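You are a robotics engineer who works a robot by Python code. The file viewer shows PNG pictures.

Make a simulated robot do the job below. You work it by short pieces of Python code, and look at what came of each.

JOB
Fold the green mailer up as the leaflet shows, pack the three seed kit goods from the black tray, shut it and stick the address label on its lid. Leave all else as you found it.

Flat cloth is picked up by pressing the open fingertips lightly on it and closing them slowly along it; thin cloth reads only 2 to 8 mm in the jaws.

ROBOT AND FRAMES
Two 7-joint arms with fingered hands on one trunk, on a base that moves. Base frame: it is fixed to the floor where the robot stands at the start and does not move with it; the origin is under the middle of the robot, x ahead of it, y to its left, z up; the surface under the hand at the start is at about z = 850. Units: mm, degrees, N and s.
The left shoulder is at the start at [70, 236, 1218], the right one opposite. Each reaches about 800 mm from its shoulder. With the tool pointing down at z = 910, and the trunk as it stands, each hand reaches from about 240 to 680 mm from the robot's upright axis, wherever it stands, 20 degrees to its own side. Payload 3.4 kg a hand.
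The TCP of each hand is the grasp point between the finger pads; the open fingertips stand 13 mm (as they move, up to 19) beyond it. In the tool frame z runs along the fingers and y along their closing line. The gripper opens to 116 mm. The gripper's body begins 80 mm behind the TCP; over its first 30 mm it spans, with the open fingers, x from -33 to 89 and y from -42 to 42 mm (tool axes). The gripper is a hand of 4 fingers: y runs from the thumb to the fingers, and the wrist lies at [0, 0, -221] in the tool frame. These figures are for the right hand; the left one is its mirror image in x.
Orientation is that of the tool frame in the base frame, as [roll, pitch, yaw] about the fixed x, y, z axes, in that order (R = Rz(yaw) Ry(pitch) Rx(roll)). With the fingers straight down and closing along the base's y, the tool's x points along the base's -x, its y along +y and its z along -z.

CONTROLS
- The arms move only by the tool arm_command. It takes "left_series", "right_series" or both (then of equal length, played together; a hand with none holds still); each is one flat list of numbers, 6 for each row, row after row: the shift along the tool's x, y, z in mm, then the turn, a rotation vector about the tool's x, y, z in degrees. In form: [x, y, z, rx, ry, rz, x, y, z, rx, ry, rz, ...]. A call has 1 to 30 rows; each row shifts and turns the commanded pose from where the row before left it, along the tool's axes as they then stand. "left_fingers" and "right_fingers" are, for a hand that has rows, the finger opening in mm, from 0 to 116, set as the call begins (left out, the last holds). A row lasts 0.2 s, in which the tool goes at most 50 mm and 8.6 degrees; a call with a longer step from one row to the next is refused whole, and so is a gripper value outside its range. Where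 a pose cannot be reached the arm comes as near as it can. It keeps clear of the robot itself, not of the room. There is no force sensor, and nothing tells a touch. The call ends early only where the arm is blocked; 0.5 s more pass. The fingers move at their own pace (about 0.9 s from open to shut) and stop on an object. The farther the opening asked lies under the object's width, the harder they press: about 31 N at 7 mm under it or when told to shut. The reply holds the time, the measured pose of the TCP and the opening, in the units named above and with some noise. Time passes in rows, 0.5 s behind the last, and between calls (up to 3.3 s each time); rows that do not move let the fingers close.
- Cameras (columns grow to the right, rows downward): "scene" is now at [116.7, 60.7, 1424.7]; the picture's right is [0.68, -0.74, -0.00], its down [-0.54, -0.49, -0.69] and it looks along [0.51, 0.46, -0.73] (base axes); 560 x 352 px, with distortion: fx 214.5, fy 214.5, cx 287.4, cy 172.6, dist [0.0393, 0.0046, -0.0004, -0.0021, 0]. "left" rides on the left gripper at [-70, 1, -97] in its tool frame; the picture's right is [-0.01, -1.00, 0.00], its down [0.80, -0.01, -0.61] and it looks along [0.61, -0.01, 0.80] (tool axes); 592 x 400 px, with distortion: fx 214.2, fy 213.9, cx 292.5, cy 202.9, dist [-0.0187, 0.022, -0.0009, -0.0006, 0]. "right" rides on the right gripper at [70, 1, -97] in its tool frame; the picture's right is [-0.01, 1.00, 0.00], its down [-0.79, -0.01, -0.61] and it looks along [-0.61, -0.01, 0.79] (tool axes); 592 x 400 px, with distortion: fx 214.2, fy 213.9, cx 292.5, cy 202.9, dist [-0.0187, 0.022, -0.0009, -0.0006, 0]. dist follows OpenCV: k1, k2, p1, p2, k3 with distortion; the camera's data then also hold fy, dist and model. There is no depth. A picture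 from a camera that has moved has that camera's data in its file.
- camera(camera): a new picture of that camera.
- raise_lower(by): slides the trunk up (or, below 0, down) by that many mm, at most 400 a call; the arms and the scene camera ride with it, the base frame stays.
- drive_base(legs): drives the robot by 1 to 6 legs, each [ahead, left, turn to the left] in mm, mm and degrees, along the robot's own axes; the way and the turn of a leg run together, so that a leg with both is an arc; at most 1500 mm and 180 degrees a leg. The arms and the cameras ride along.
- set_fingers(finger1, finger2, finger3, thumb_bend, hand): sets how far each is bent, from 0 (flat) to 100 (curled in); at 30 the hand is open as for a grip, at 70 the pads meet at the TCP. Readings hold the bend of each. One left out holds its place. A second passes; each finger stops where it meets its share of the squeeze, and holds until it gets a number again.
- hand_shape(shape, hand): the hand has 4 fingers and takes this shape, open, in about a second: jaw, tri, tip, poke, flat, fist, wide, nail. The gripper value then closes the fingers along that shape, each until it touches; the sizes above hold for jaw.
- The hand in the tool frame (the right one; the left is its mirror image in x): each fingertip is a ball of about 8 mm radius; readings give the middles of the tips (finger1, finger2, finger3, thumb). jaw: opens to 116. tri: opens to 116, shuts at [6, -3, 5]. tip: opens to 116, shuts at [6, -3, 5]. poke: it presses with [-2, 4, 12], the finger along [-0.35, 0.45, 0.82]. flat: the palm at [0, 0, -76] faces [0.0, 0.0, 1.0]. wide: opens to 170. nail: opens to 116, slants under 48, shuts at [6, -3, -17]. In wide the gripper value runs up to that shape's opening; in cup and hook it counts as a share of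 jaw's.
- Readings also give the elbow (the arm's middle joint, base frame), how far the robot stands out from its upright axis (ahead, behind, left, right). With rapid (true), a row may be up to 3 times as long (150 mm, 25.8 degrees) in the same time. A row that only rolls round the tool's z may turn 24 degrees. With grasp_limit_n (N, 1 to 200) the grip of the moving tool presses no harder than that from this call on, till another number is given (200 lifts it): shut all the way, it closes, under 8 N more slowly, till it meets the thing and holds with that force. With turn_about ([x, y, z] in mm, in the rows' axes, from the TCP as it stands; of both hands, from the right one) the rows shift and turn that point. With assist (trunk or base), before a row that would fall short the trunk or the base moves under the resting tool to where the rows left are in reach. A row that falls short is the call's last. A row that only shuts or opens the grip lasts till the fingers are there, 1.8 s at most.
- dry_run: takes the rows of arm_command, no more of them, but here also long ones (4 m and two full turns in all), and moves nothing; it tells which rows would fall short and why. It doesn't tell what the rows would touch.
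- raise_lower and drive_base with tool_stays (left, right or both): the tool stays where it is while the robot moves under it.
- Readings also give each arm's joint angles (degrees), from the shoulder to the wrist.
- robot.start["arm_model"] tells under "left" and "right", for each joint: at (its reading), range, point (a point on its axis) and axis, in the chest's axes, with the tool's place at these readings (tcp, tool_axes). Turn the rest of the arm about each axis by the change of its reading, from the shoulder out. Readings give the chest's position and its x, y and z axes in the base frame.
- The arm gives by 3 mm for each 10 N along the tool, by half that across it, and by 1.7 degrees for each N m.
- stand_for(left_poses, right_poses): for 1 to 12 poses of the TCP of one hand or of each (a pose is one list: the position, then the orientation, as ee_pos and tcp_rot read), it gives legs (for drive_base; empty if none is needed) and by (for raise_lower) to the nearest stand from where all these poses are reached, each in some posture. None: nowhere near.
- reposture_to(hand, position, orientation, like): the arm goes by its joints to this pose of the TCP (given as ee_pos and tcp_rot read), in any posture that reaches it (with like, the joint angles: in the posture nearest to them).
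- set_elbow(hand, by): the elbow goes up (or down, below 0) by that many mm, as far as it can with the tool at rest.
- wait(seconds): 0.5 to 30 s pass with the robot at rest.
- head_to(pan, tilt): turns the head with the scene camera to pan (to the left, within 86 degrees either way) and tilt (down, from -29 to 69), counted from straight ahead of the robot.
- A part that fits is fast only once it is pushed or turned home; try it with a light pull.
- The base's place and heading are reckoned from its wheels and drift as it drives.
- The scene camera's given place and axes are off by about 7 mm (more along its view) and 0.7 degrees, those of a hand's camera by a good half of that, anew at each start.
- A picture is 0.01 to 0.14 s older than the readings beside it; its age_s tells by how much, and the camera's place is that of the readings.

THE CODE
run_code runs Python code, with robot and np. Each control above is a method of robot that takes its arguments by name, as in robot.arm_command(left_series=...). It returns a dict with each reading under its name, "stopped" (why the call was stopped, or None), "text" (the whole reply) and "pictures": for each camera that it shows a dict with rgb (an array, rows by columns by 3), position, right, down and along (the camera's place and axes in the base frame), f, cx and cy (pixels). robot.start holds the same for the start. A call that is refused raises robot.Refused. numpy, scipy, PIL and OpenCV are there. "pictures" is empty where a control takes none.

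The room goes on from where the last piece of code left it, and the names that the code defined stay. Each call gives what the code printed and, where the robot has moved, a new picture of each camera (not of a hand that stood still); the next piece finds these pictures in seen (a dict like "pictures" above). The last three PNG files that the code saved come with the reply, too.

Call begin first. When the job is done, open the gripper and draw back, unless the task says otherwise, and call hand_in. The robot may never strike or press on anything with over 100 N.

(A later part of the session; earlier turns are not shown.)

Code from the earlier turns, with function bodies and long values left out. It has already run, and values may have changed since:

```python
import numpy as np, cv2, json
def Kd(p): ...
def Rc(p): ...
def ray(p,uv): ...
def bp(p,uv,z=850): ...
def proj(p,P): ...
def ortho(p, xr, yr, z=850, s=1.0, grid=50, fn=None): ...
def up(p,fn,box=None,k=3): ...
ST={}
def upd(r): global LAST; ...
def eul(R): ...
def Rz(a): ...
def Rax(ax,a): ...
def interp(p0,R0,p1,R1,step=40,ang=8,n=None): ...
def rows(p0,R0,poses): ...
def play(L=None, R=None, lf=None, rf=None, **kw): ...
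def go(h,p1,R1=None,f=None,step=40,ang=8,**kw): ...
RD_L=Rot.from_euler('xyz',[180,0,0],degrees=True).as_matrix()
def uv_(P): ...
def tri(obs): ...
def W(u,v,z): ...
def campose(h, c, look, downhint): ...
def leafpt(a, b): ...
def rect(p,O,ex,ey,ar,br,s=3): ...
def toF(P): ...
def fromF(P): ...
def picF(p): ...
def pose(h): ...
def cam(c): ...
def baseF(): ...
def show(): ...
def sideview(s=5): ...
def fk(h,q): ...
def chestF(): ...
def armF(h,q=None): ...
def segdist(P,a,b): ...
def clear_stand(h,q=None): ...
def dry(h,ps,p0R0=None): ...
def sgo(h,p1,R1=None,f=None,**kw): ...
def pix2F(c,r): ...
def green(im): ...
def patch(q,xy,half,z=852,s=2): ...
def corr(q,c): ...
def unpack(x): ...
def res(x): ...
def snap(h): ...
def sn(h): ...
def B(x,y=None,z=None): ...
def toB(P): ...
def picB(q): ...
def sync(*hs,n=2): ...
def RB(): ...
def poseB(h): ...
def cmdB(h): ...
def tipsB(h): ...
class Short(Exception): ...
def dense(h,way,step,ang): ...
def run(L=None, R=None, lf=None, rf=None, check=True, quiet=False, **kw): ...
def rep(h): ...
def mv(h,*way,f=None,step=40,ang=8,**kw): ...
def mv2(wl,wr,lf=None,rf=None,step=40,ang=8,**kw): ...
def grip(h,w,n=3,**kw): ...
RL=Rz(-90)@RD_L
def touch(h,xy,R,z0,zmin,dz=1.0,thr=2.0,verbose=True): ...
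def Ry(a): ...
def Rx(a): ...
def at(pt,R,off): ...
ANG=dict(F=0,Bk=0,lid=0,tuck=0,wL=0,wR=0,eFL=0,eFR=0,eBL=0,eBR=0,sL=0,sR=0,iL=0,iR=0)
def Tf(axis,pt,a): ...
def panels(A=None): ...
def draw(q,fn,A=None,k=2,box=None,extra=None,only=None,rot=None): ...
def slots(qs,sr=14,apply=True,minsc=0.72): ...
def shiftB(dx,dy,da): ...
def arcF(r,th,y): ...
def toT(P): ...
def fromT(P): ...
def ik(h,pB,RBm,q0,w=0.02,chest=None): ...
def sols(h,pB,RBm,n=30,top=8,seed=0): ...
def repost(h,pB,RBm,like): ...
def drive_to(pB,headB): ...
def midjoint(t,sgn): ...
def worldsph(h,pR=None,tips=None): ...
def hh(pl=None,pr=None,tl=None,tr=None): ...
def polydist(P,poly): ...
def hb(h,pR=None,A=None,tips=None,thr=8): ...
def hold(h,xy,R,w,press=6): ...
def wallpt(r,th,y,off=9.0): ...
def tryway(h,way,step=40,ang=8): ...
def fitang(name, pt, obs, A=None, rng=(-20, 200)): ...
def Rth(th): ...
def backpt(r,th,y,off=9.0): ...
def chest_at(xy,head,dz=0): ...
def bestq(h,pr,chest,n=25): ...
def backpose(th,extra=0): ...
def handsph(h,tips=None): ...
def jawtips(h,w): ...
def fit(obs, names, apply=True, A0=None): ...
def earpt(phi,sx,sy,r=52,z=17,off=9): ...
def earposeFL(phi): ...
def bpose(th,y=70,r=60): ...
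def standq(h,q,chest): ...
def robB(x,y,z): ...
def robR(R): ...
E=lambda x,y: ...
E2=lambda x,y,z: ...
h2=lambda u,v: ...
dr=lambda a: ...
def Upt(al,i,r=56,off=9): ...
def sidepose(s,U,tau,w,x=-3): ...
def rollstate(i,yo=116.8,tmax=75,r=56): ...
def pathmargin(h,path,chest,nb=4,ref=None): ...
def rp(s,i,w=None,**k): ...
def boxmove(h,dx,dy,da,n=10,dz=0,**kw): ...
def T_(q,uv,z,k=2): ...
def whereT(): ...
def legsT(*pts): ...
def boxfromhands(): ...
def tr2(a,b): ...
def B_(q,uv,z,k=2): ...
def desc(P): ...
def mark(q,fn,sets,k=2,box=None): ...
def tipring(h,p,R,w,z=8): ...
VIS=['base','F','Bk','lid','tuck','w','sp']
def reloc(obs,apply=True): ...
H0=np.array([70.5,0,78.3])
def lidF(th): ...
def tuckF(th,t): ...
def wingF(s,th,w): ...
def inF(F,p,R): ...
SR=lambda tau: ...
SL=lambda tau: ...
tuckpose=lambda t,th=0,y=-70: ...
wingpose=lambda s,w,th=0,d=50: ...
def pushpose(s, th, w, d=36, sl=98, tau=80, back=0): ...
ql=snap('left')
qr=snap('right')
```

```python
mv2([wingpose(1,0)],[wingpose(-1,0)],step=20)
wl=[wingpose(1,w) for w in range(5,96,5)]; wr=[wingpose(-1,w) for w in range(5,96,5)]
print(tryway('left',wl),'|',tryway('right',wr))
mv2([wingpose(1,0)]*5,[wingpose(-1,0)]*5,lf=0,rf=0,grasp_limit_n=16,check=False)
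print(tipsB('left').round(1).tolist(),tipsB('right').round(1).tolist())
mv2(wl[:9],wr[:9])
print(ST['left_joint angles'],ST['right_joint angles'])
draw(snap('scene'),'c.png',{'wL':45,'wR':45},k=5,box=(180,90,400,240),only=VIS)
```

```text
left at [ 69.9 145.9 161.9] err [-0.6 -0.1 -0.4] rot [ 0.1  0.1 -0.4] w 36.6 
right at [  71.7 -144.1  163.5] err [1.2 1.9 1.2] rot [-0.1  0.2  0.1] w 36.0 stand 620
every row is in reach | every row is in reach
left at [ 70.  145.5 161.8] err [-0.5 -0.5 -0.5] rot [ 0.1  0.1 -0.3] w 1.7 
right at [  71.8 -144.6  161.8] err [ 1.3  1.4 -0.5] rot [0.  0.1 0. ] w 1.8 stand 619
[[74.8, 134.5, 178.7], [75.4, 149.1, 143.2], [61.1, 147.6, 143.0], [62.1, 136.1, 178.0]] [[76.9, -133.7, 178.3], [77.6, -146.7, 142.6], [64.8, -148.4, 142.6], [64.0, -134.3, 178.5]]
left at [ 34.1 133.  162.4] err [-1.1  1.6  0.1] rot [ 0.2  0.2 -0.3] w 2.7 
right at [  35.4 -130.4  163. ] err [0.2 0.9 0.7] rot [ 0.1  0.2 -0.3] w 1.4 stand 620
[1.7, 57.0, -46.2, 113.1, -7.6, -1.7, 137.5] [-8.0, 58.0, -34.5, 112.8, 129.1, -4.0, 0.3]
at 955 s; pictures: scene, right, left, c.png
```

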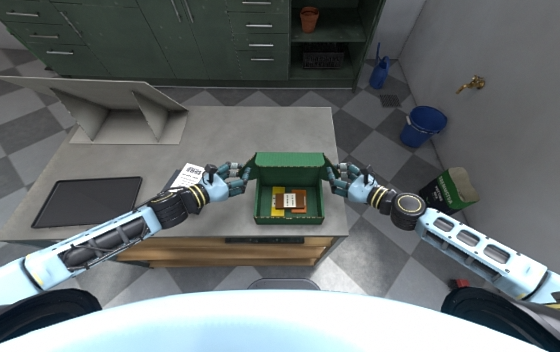

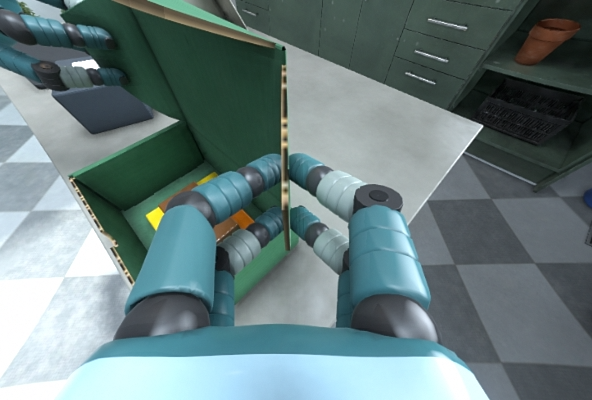

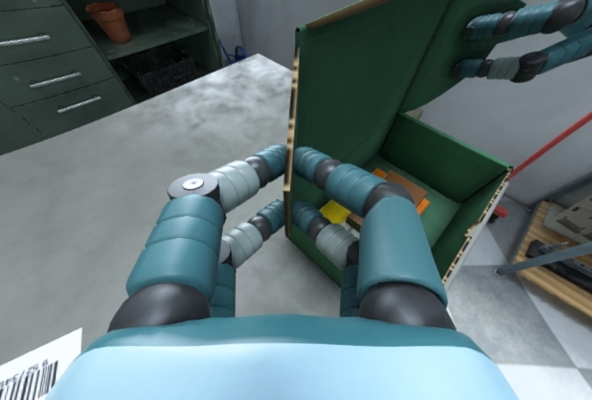

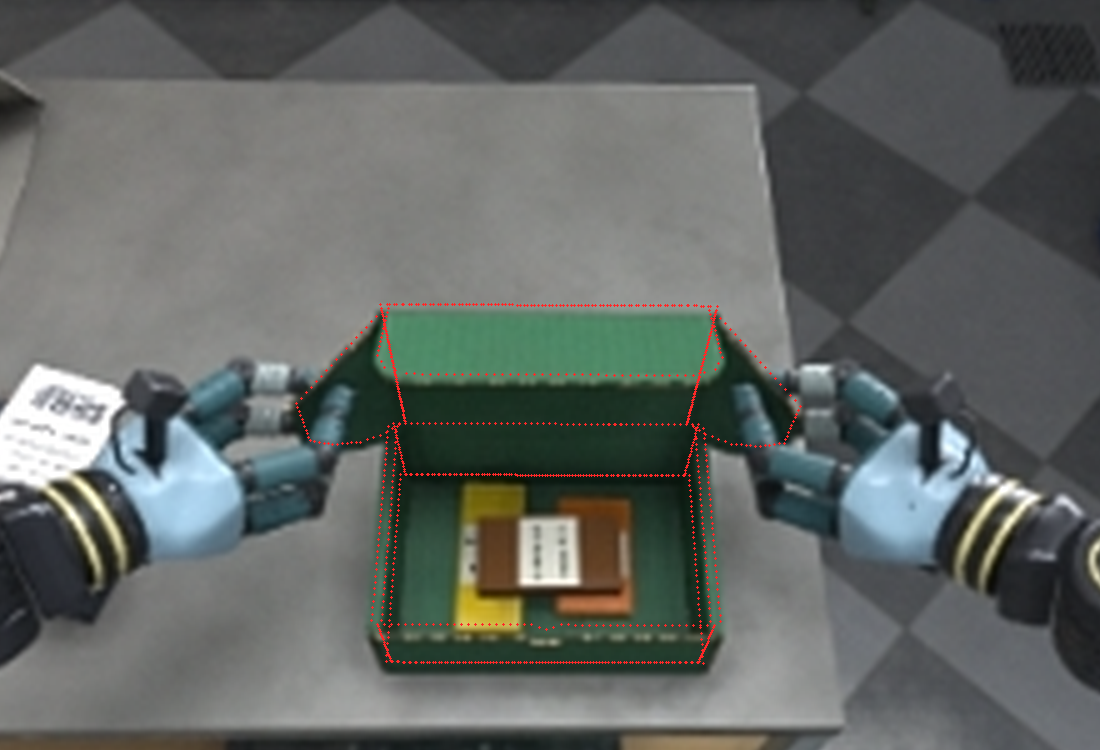

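```python
mv2(wl[9:],wr[9:])
print(ST['left_joint angles'],ST['right_joint angles'])
print(tipsB('left').round(1).tolist(),tipsB('right').round(1).tolist())
draw(snap('scene'),'c.png',{'wL':92,'wR':92},k=5,box=(180,90,400,240),only=VIS)
ql=snap('left');qr=snap('right')
draw(ql,'a.png',{'wL':92,'wR':92},k=2,only=VIS);draw(qr,'b.png',{'wL':92,'wR':92},k=2,only=VIS)
```

```text
left at [ 20.9  93.  163.2] err [0.2 1.4 0.9] rot [-0.4  0.1  0.3] w 1.4 
right at [ 22.4 -91.  162.8] err [1.7 0.7 0.5] rot [ 0.2  0.4 -0.6] w 1.1 stand 555
[-31.3, -7.5, -29.2, 112.1, -76.8, -32.7, 152.5] [-11.0, 24.3, -48.9, 115.9, 120.5, 61.0, -12.0]
[[31.4, 98.9, 180.1], [16.7, 98.0, 144.6], [19.2, 85.3, 144.0], [30.2, 86.7, 179.4]] [[31.9, -99.0, 178.8], [19.6, -96.6, 143.6], [19.1, -83.7, 143.6], [33.0, -85.0, 180.2]]
at 958 s; pictures: scene, right, left, c.png, a.png, b.png
```

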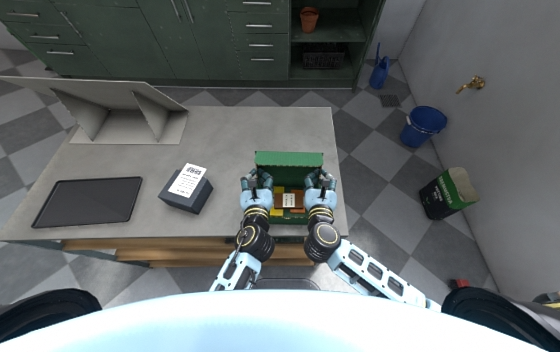

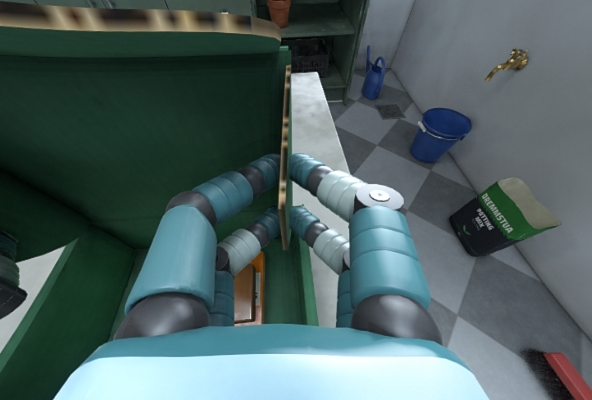

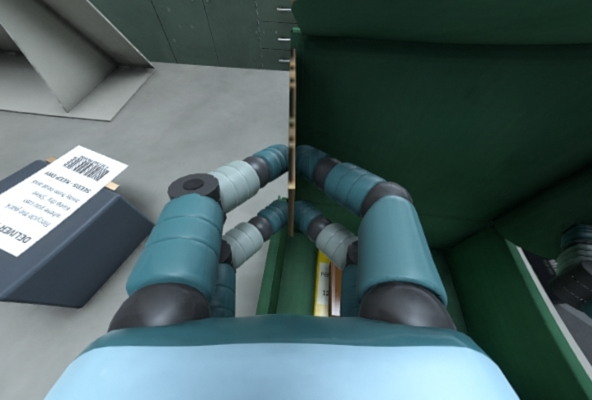

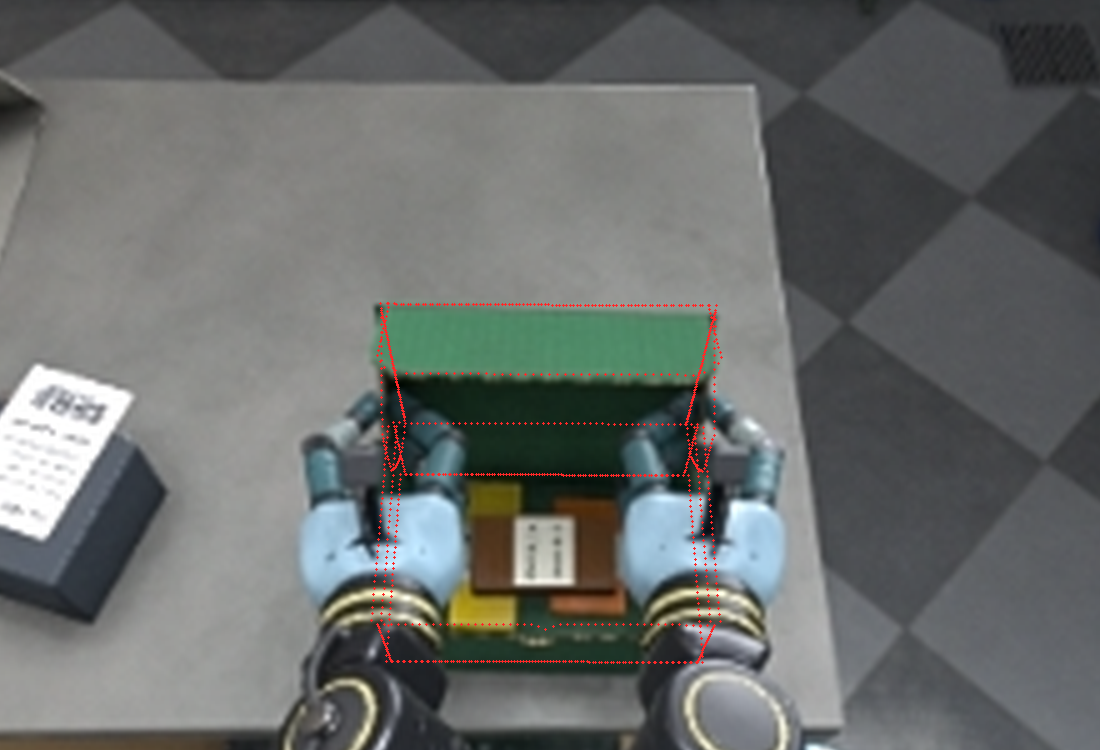

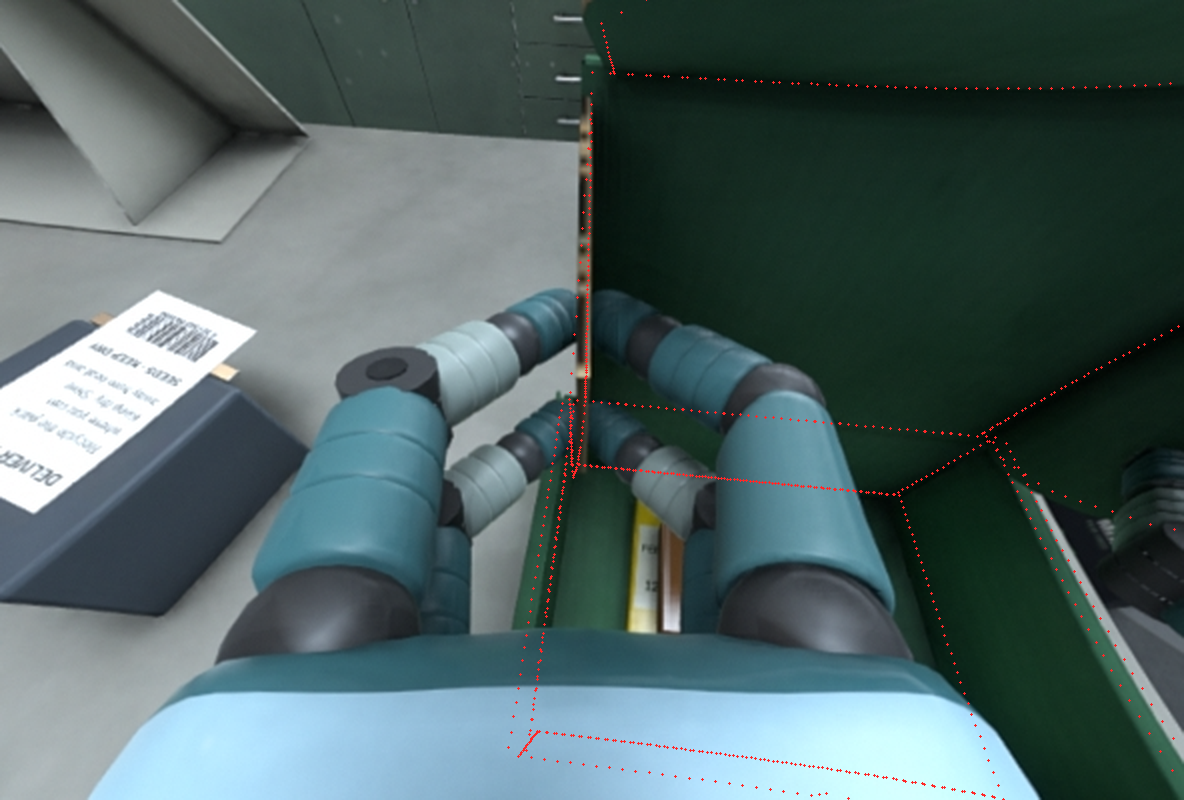

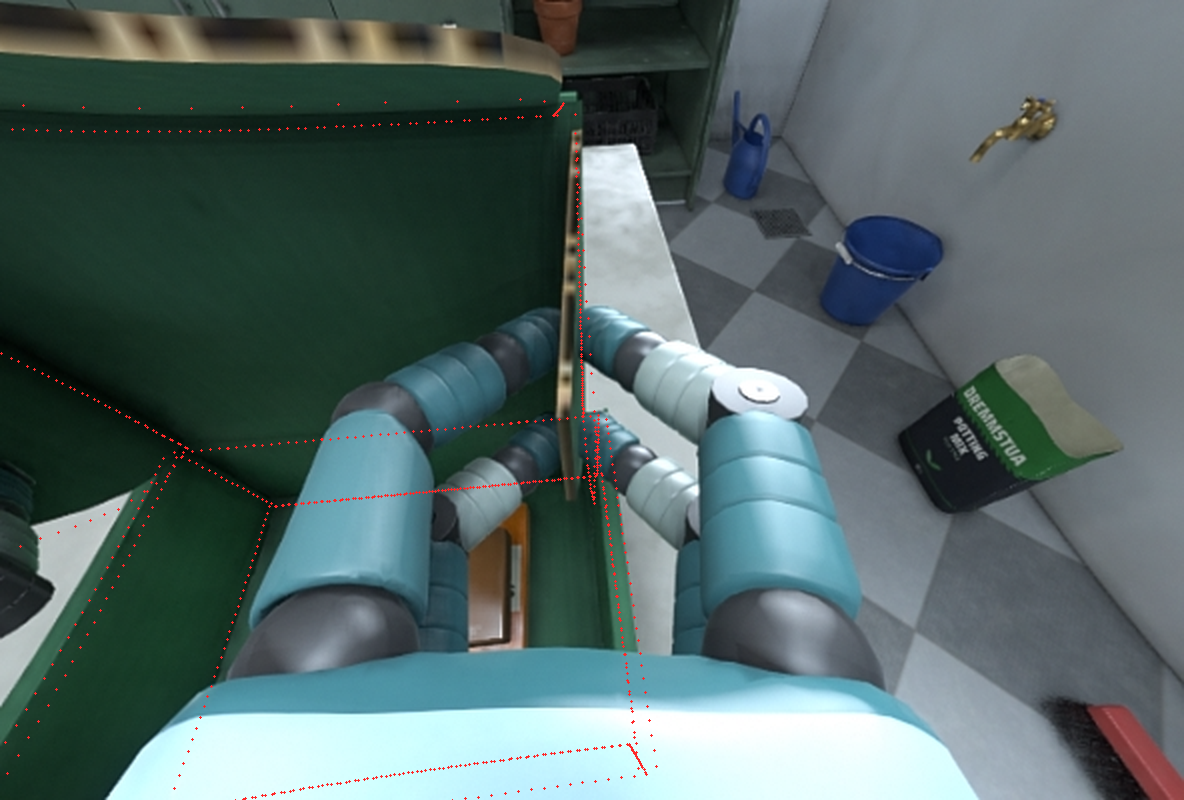

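```python
print(toB(toF(np.array(ST['left_elbow']))),toB(toF(np.array(ST['right_elbow']))))
mv2([wingpose(1,w) for w in range(90,59,-5)],[wingpose(-1,w) for w in range(90,59,-5)])
pl,pr=cmdB('left'),cmdB('right')
mv2([pl]*3,[pr]*3,lf=30,rf=30,check=False)
mv2([wingpose(1,60,d=110)],[wingpose(-1,60,d=110)],step=20)
print(ST['left_joint angles'],ST['right_joint angles'])
for s,h in((1,'left'),(-1,'right')):
    P=pushpose(s,0,60,back=55); print(P[0], tryway(h,[(wingpose(s,30,d=130)),P]))
qs=snap('scene'); draw(qs,'c.png',{'wL':60,'wR':60},k=5,box=(180,90,400,240),only=VIS)
```

```text
[-460.8  204.2  280.4] [-370.1 -311.3  266.6]
left at [ 26.6 119.3 163.5] err [-0.6 -1.7  1.2] rot [-0.3  0.3  0.1] w 0.8 
right at [  27.3 -118.2  164.1] err [0.1 2.8 1.8] rot [ 0.5  0.4 -0.2] w 1.1 stand 605
left at [ 27.  119.1 163.6] err [-0.2 -1.9  1.3] rot [-0.2  0.2 -0. ] w 31.3 
right at [  27.1 -118.1  163.9] err [-0.1  2.9  1.6] rot [ 0.4  0.4 -0.3] w 31.2 stand 605
left at [-24.6 150.6 163.5] err [ 0.2 -0.4  1.2] rot [-0.2  0.2 -0. ] w 31.6 
right at [ -24.5 -148.6  163.7] err [0.2 2.4 1.4] rot [ 0.5 -0.1 -0.1] w 31.2 stand 656
[-34.2, 40.7, -20.5, 125.6, -23.4, -10.2, 134.1] [-29.7, 58.8, -27.9, 125.0, 111.4, 17.6, 13.2]
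[ 71.2 178.1 177.9] every row is in reach
[  71.2 -178.1  177.9] every row is in reach
at 964 s; pictures: scene, right, left, c.png
```

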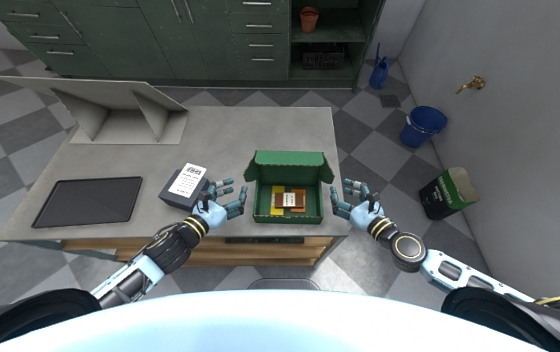

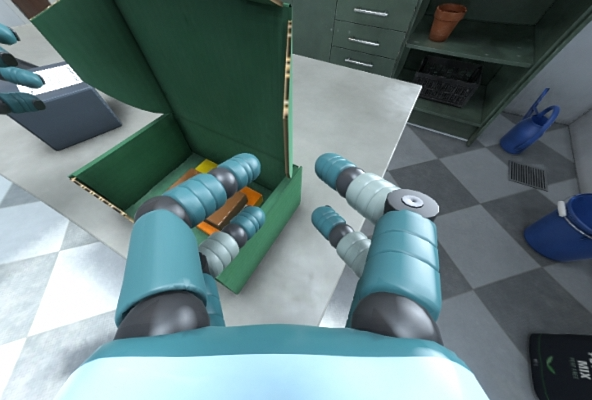

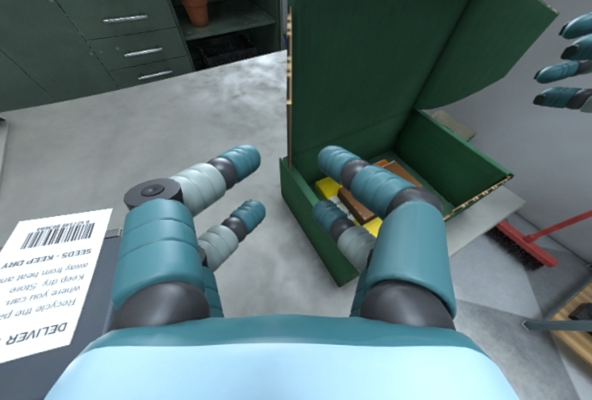

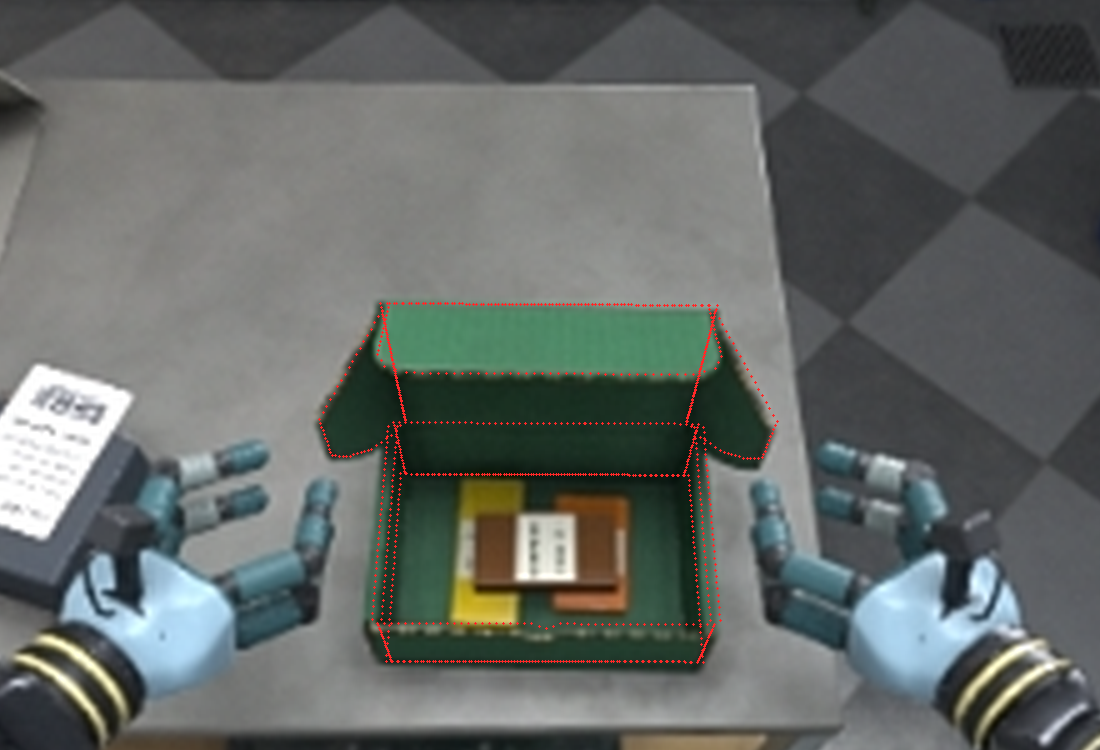

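```python
shiftB(0,2,0); ANG.update(wL=60,wR=60)
def pushpose(s,th,w,d=42,sl=104,tau=68,back=0):
    F=wingF(s,th,w); c=F[0]+F[1]@np.array([0.8+8,s*d,sl])+[0,s*back,0]; R=Ry(-th)@(SL(tau) if s>0 else SR(tau))
    return c-R@[-s*19,0,8],R
for th,w in((0,60),(0,96),(25,96),(54,96)):
    P=pushpose(1,th,w); print('push',th,w,P[0].round(),hb('left',P,{'wL':w,'lid':th},jawtips('left',0),thr=14),'wrist',(P[0]+P[1]@[0,0,-221]).round())
mv2([wingpose(1,30,d=125),pushpose(1,0,60,back=45)],[wingpose(-1,30,d=125),pushpose(-1,0,60,back=45)],lf=0,rf=0)
print(ST['left_joint angles'],ST['right_joint angles'])
print(tryway('left',[pushpose(1,th,96) for th in(0,18,36,54)]),'|',tryway('right',[pushpose(-1,th,96) for th in(0,18,36,54)]))
ql=snap('left');qr=snap('right')
draw(ql,'a.png',k=2,only=VIS);draw(qr,'b.png',k=2,only=VIS)
```

```text
box {'c': array([956.9, -21.2, 847. ]), 'a': np.float64(-195.2205757672236)}
push 0 60 [ 39. 139. 168.] wL:-2(3)/0(23) wrist [ 39. 344. 250.]
push 0 96 [ 28. 115. 168.] wL:0(0)/7(20) wrist [ 28. 320. 250.]
push 25 96 [ -6. 115. 141.] wL:0(0)/7(20) wrist [-41. 320. 216.]
push 54 96 [-27. 115.  96.] eFL:8(2) wL:1(0)/7(20) sL:-1(2)/6(22) spL:-1(2)/7(23) iL:5(2) wrist [-94. 320. 145.]
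left at [ 39.5 183.  168.1] err [ 1.  -1.2  0.4] rot [-0.1  0.1 -0.4] w 0.0 
right at [  40.1 -181.   169.3] err [1.6 3.2 1.6] rot [-0.1  0.4 -0.3] w 0.2 stand 661
[32.1, 52.9, -55.9, 77.0, -43.3, 65.6, 165.1] [48.3, 59.3, -81.2, 74.9, -25.0, 63.4, 154.7]
every row is in reach | every row is in reach
at 966 s; pictures: scene, right, left, a.png, b.png
```

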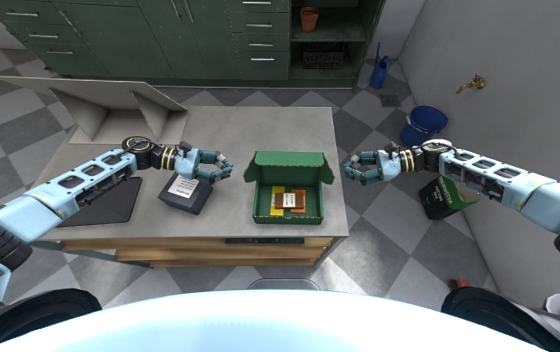

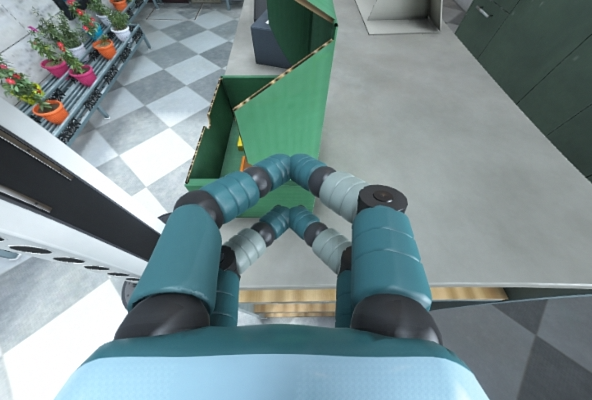

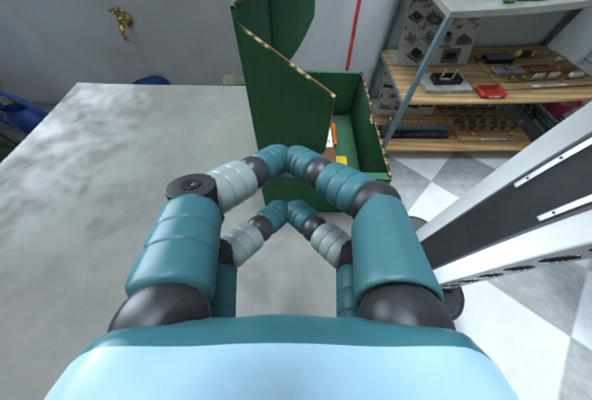

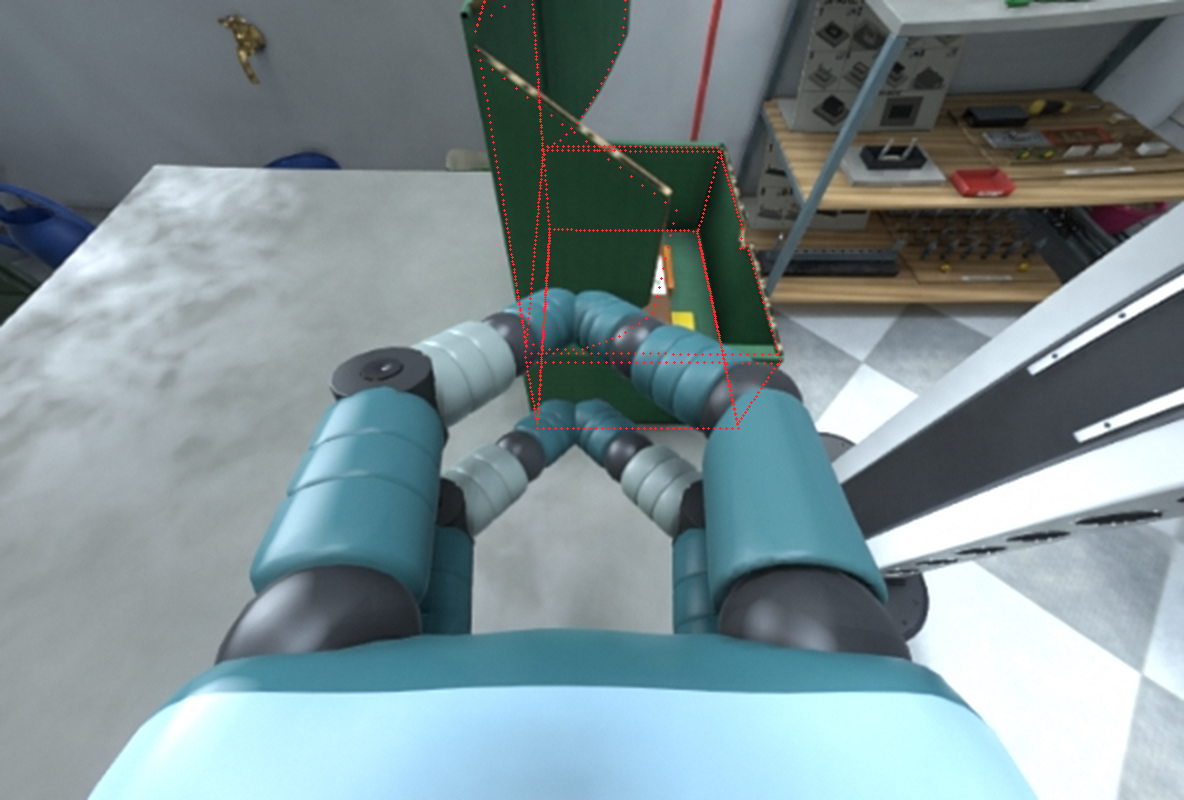

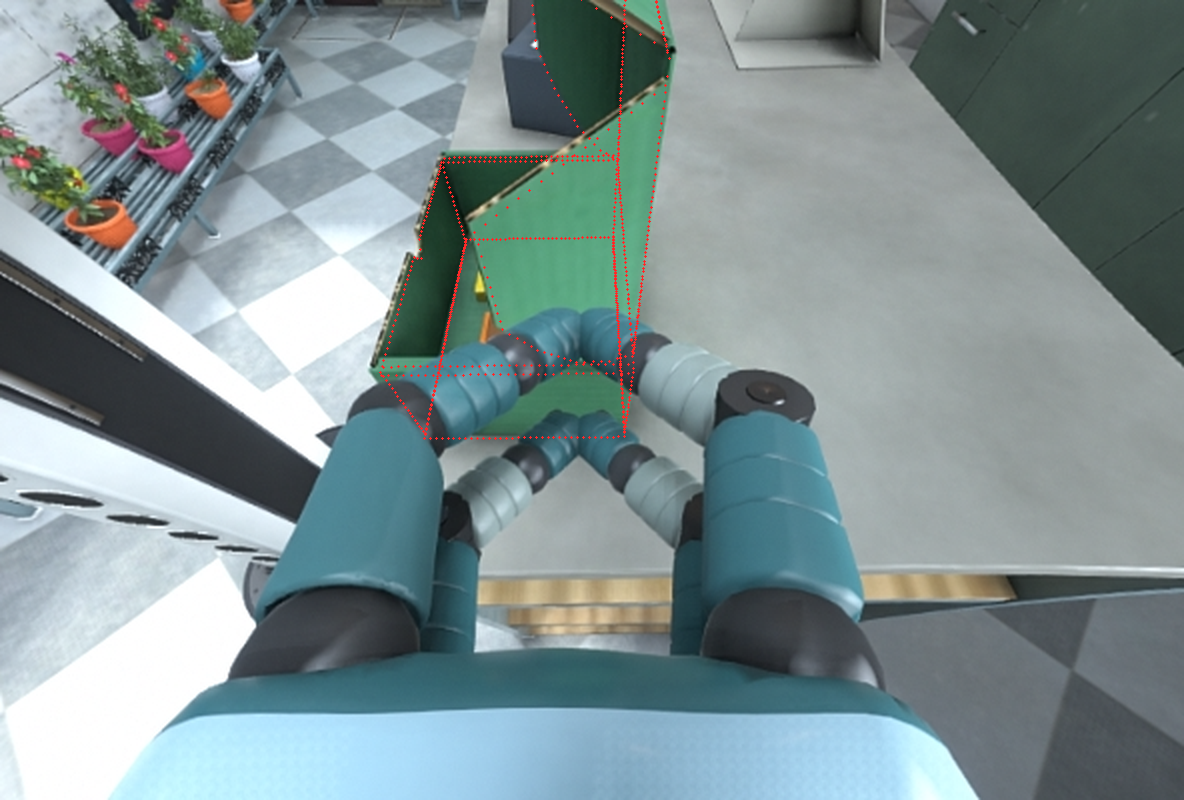

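```python
shiftB(-1.5,0,0)
ws=(60,68,76,84,90,95)
mv2([pushpose(1,0,60,back=10)]+[pushpose(1,0,w) for w in ws],[pushpose(-1,0,60,back=10)]+[pushpose(-1,0,w) for w in ws],step=12)
A={'wL':94,'wR':94}
ql=snap('left');qr=snap('right')
draw(ql,'a.png',A,k=2,only=VIS);draw(qr,'b.png',A,k=2,only=VIS);draw(snap('scene'),'c.png',A,k=5,box=(180,90,400,240),only=VIS)
```

```text
box {'c': array([958.3, -21.6, 847. ]), 'a': np.float64(-195.2205757672236)}
left at [ 27.4 115.  169. ] err [-0.5 -0.6  1.3] rot [-0.2  0.1 -0.3] w 0.0 
right at [  30.6 -113.5  167.1] err [ 2.7  2.2 -0.6] rot [ 0.3  0.2 -0.4] w 0.2 stand 603
at 968 s; pictures: scene, right, left, a.png, b.png, c.png
```

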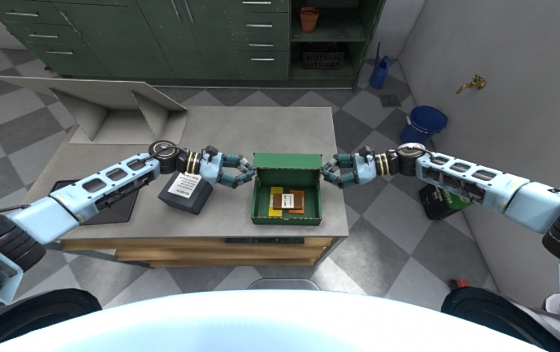

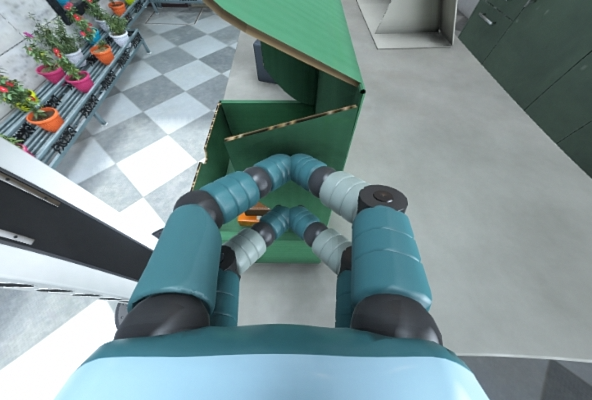

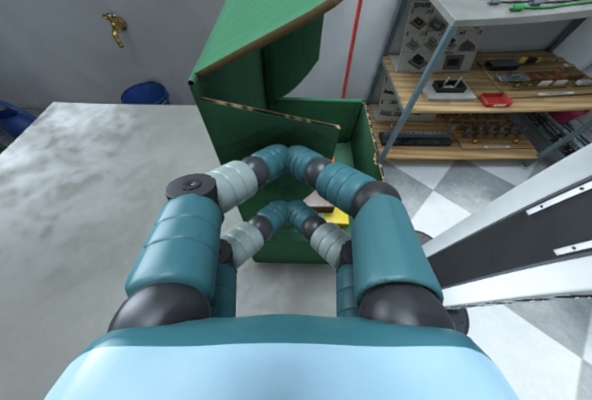

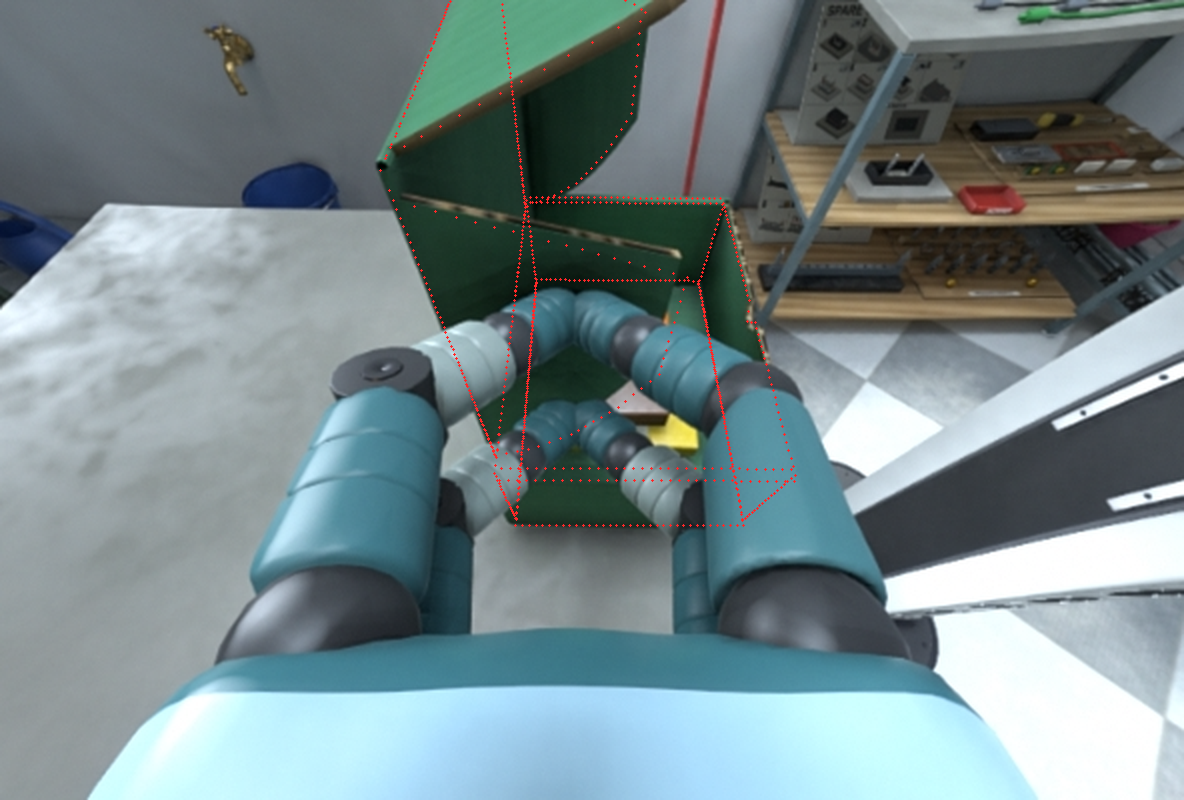

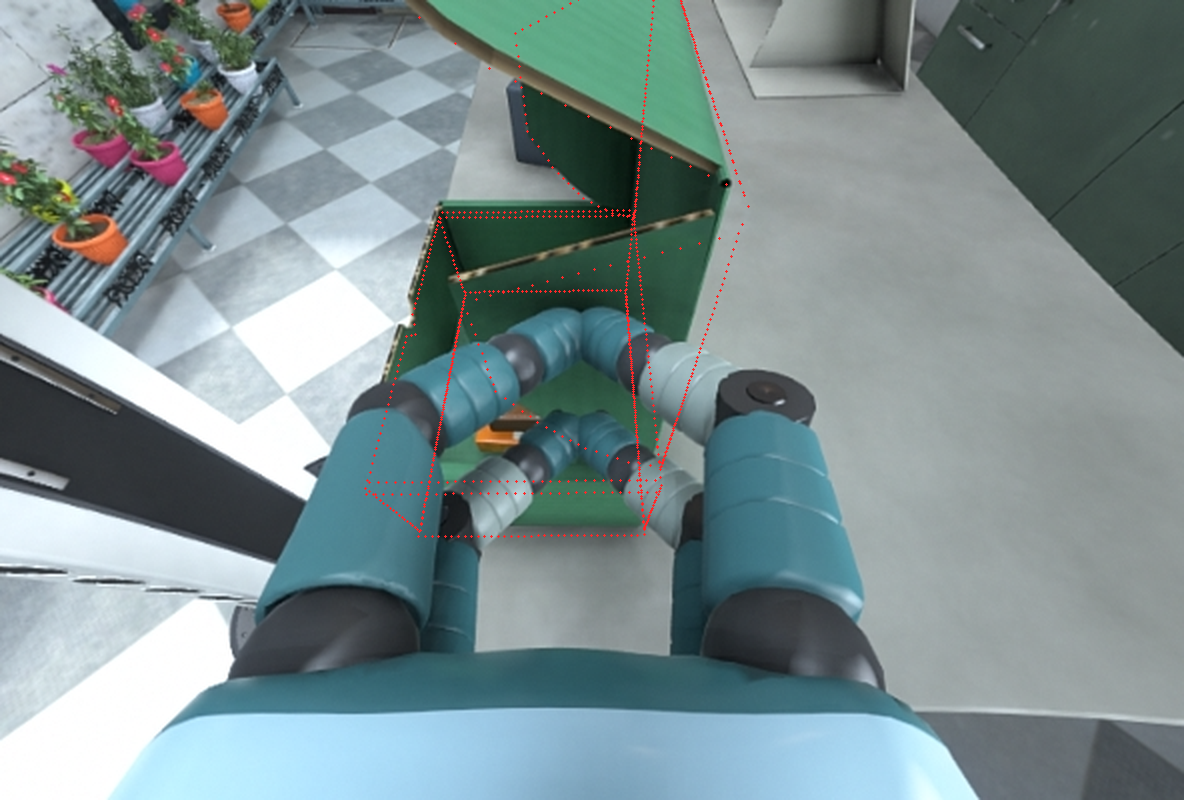

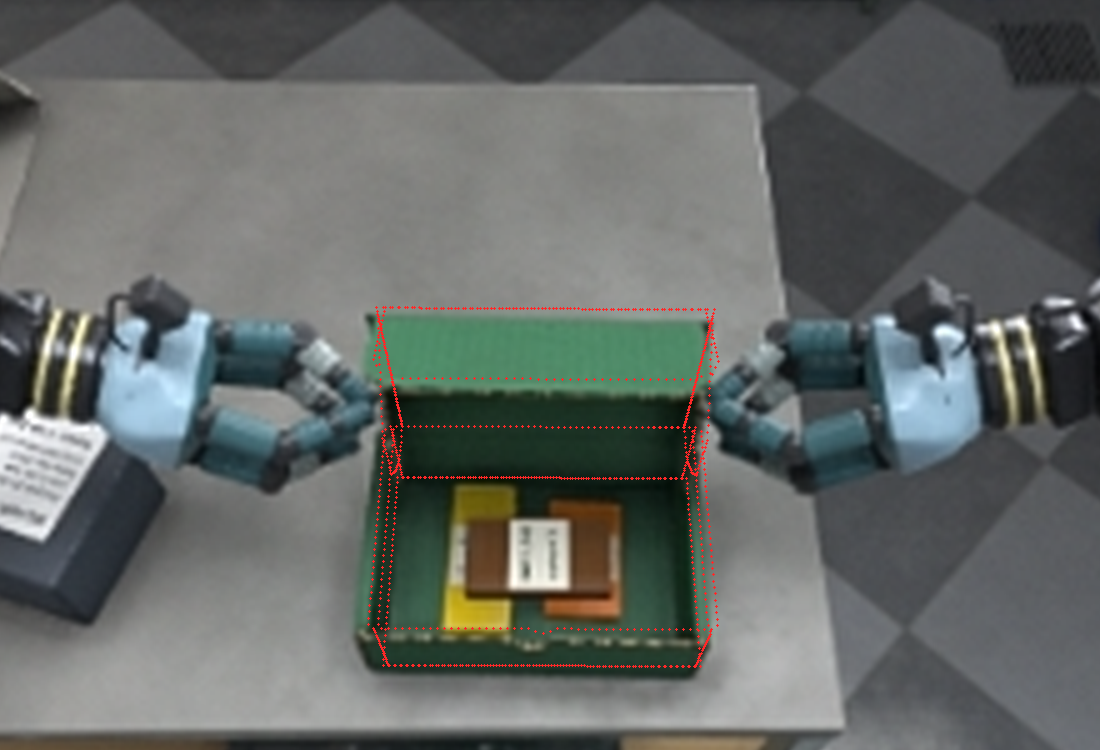

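```python
fit([(ql,'wL',5,h2(680,255)),(ql,'wL',6,h2(400,196)),(qr,'wR',5,h2(452,279)),(qr,'wR',6,h2(713,213)),(ql,'F',5,h2(727,203)),(qr,'F',1,h2(439,205))],['wL','wR','dx','dy','da','lid'],apply=False,A0=A)
print(tipsB('left').round(1).tolist(),tipsB('right').round(1).tolist())
```

```text
{'wL': 105.5, 'wR': 99.0, 'dx': -2.1, 'dy': 3.9, 'da': -1.0, 'lid': 1.2} res [ 0.4 -0.2 -0.2  6.1  1.2  0.4 -0.3  6.5  1.3  2.4  0.3  4. ]
[[33.5, 102.7, 185.2], [33.0, 118.1, 150.0], [23.7, 117.2, 149.0], [23.7, 104.9, 184.3]] [[38.1, -102.5, 183.2], [36.6, -117.0, 148.2], [26.7, -115.8, 147.4], [27.7, -103.5, 183.6]]
at 968 s; pictures: none, as the robot has not moved
```

```python
shiftB(-2,3.5,-0.5)
PL0,PR0=cmdB('left'),cmdB('right')
def about(P,th): return H0+Ry(-th)@(P[0]-H0),Ry(-th)@P[1]
mv2([about(PL0,t) for t in range(3,31,3)],[about(PR0,t) for t in range(3,31,3)])
A={'wL':98,'wR':93,'lid':31}
ql=snap('left');qr=snap('right')
draw(ql,'a.png',A,k=2,only=VIS);draw(qr,'b.png',A,k=2,only=VIS);draw(snap('scene'),'c.png',A,k=5,box=(180,90,400,240),only=VIS)
```

```text
box {'c': array([959.3, -25.5, 847. ]), 'a': np.float64(-195.7205757672236)}
left at [-11.2 111.1 136.1] err [-1.  -1.3  1.2] rot [ 0.  0. -0.] w 0.0 
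right at [  -6.7 -115.7  136.9] err [1.8 3.1 1. ] rot [ 0.4 -0.  -0.4] w 0.2 stand 627
at 971 s; pictures: scene, right, left, a.png, b.png, c.png
```

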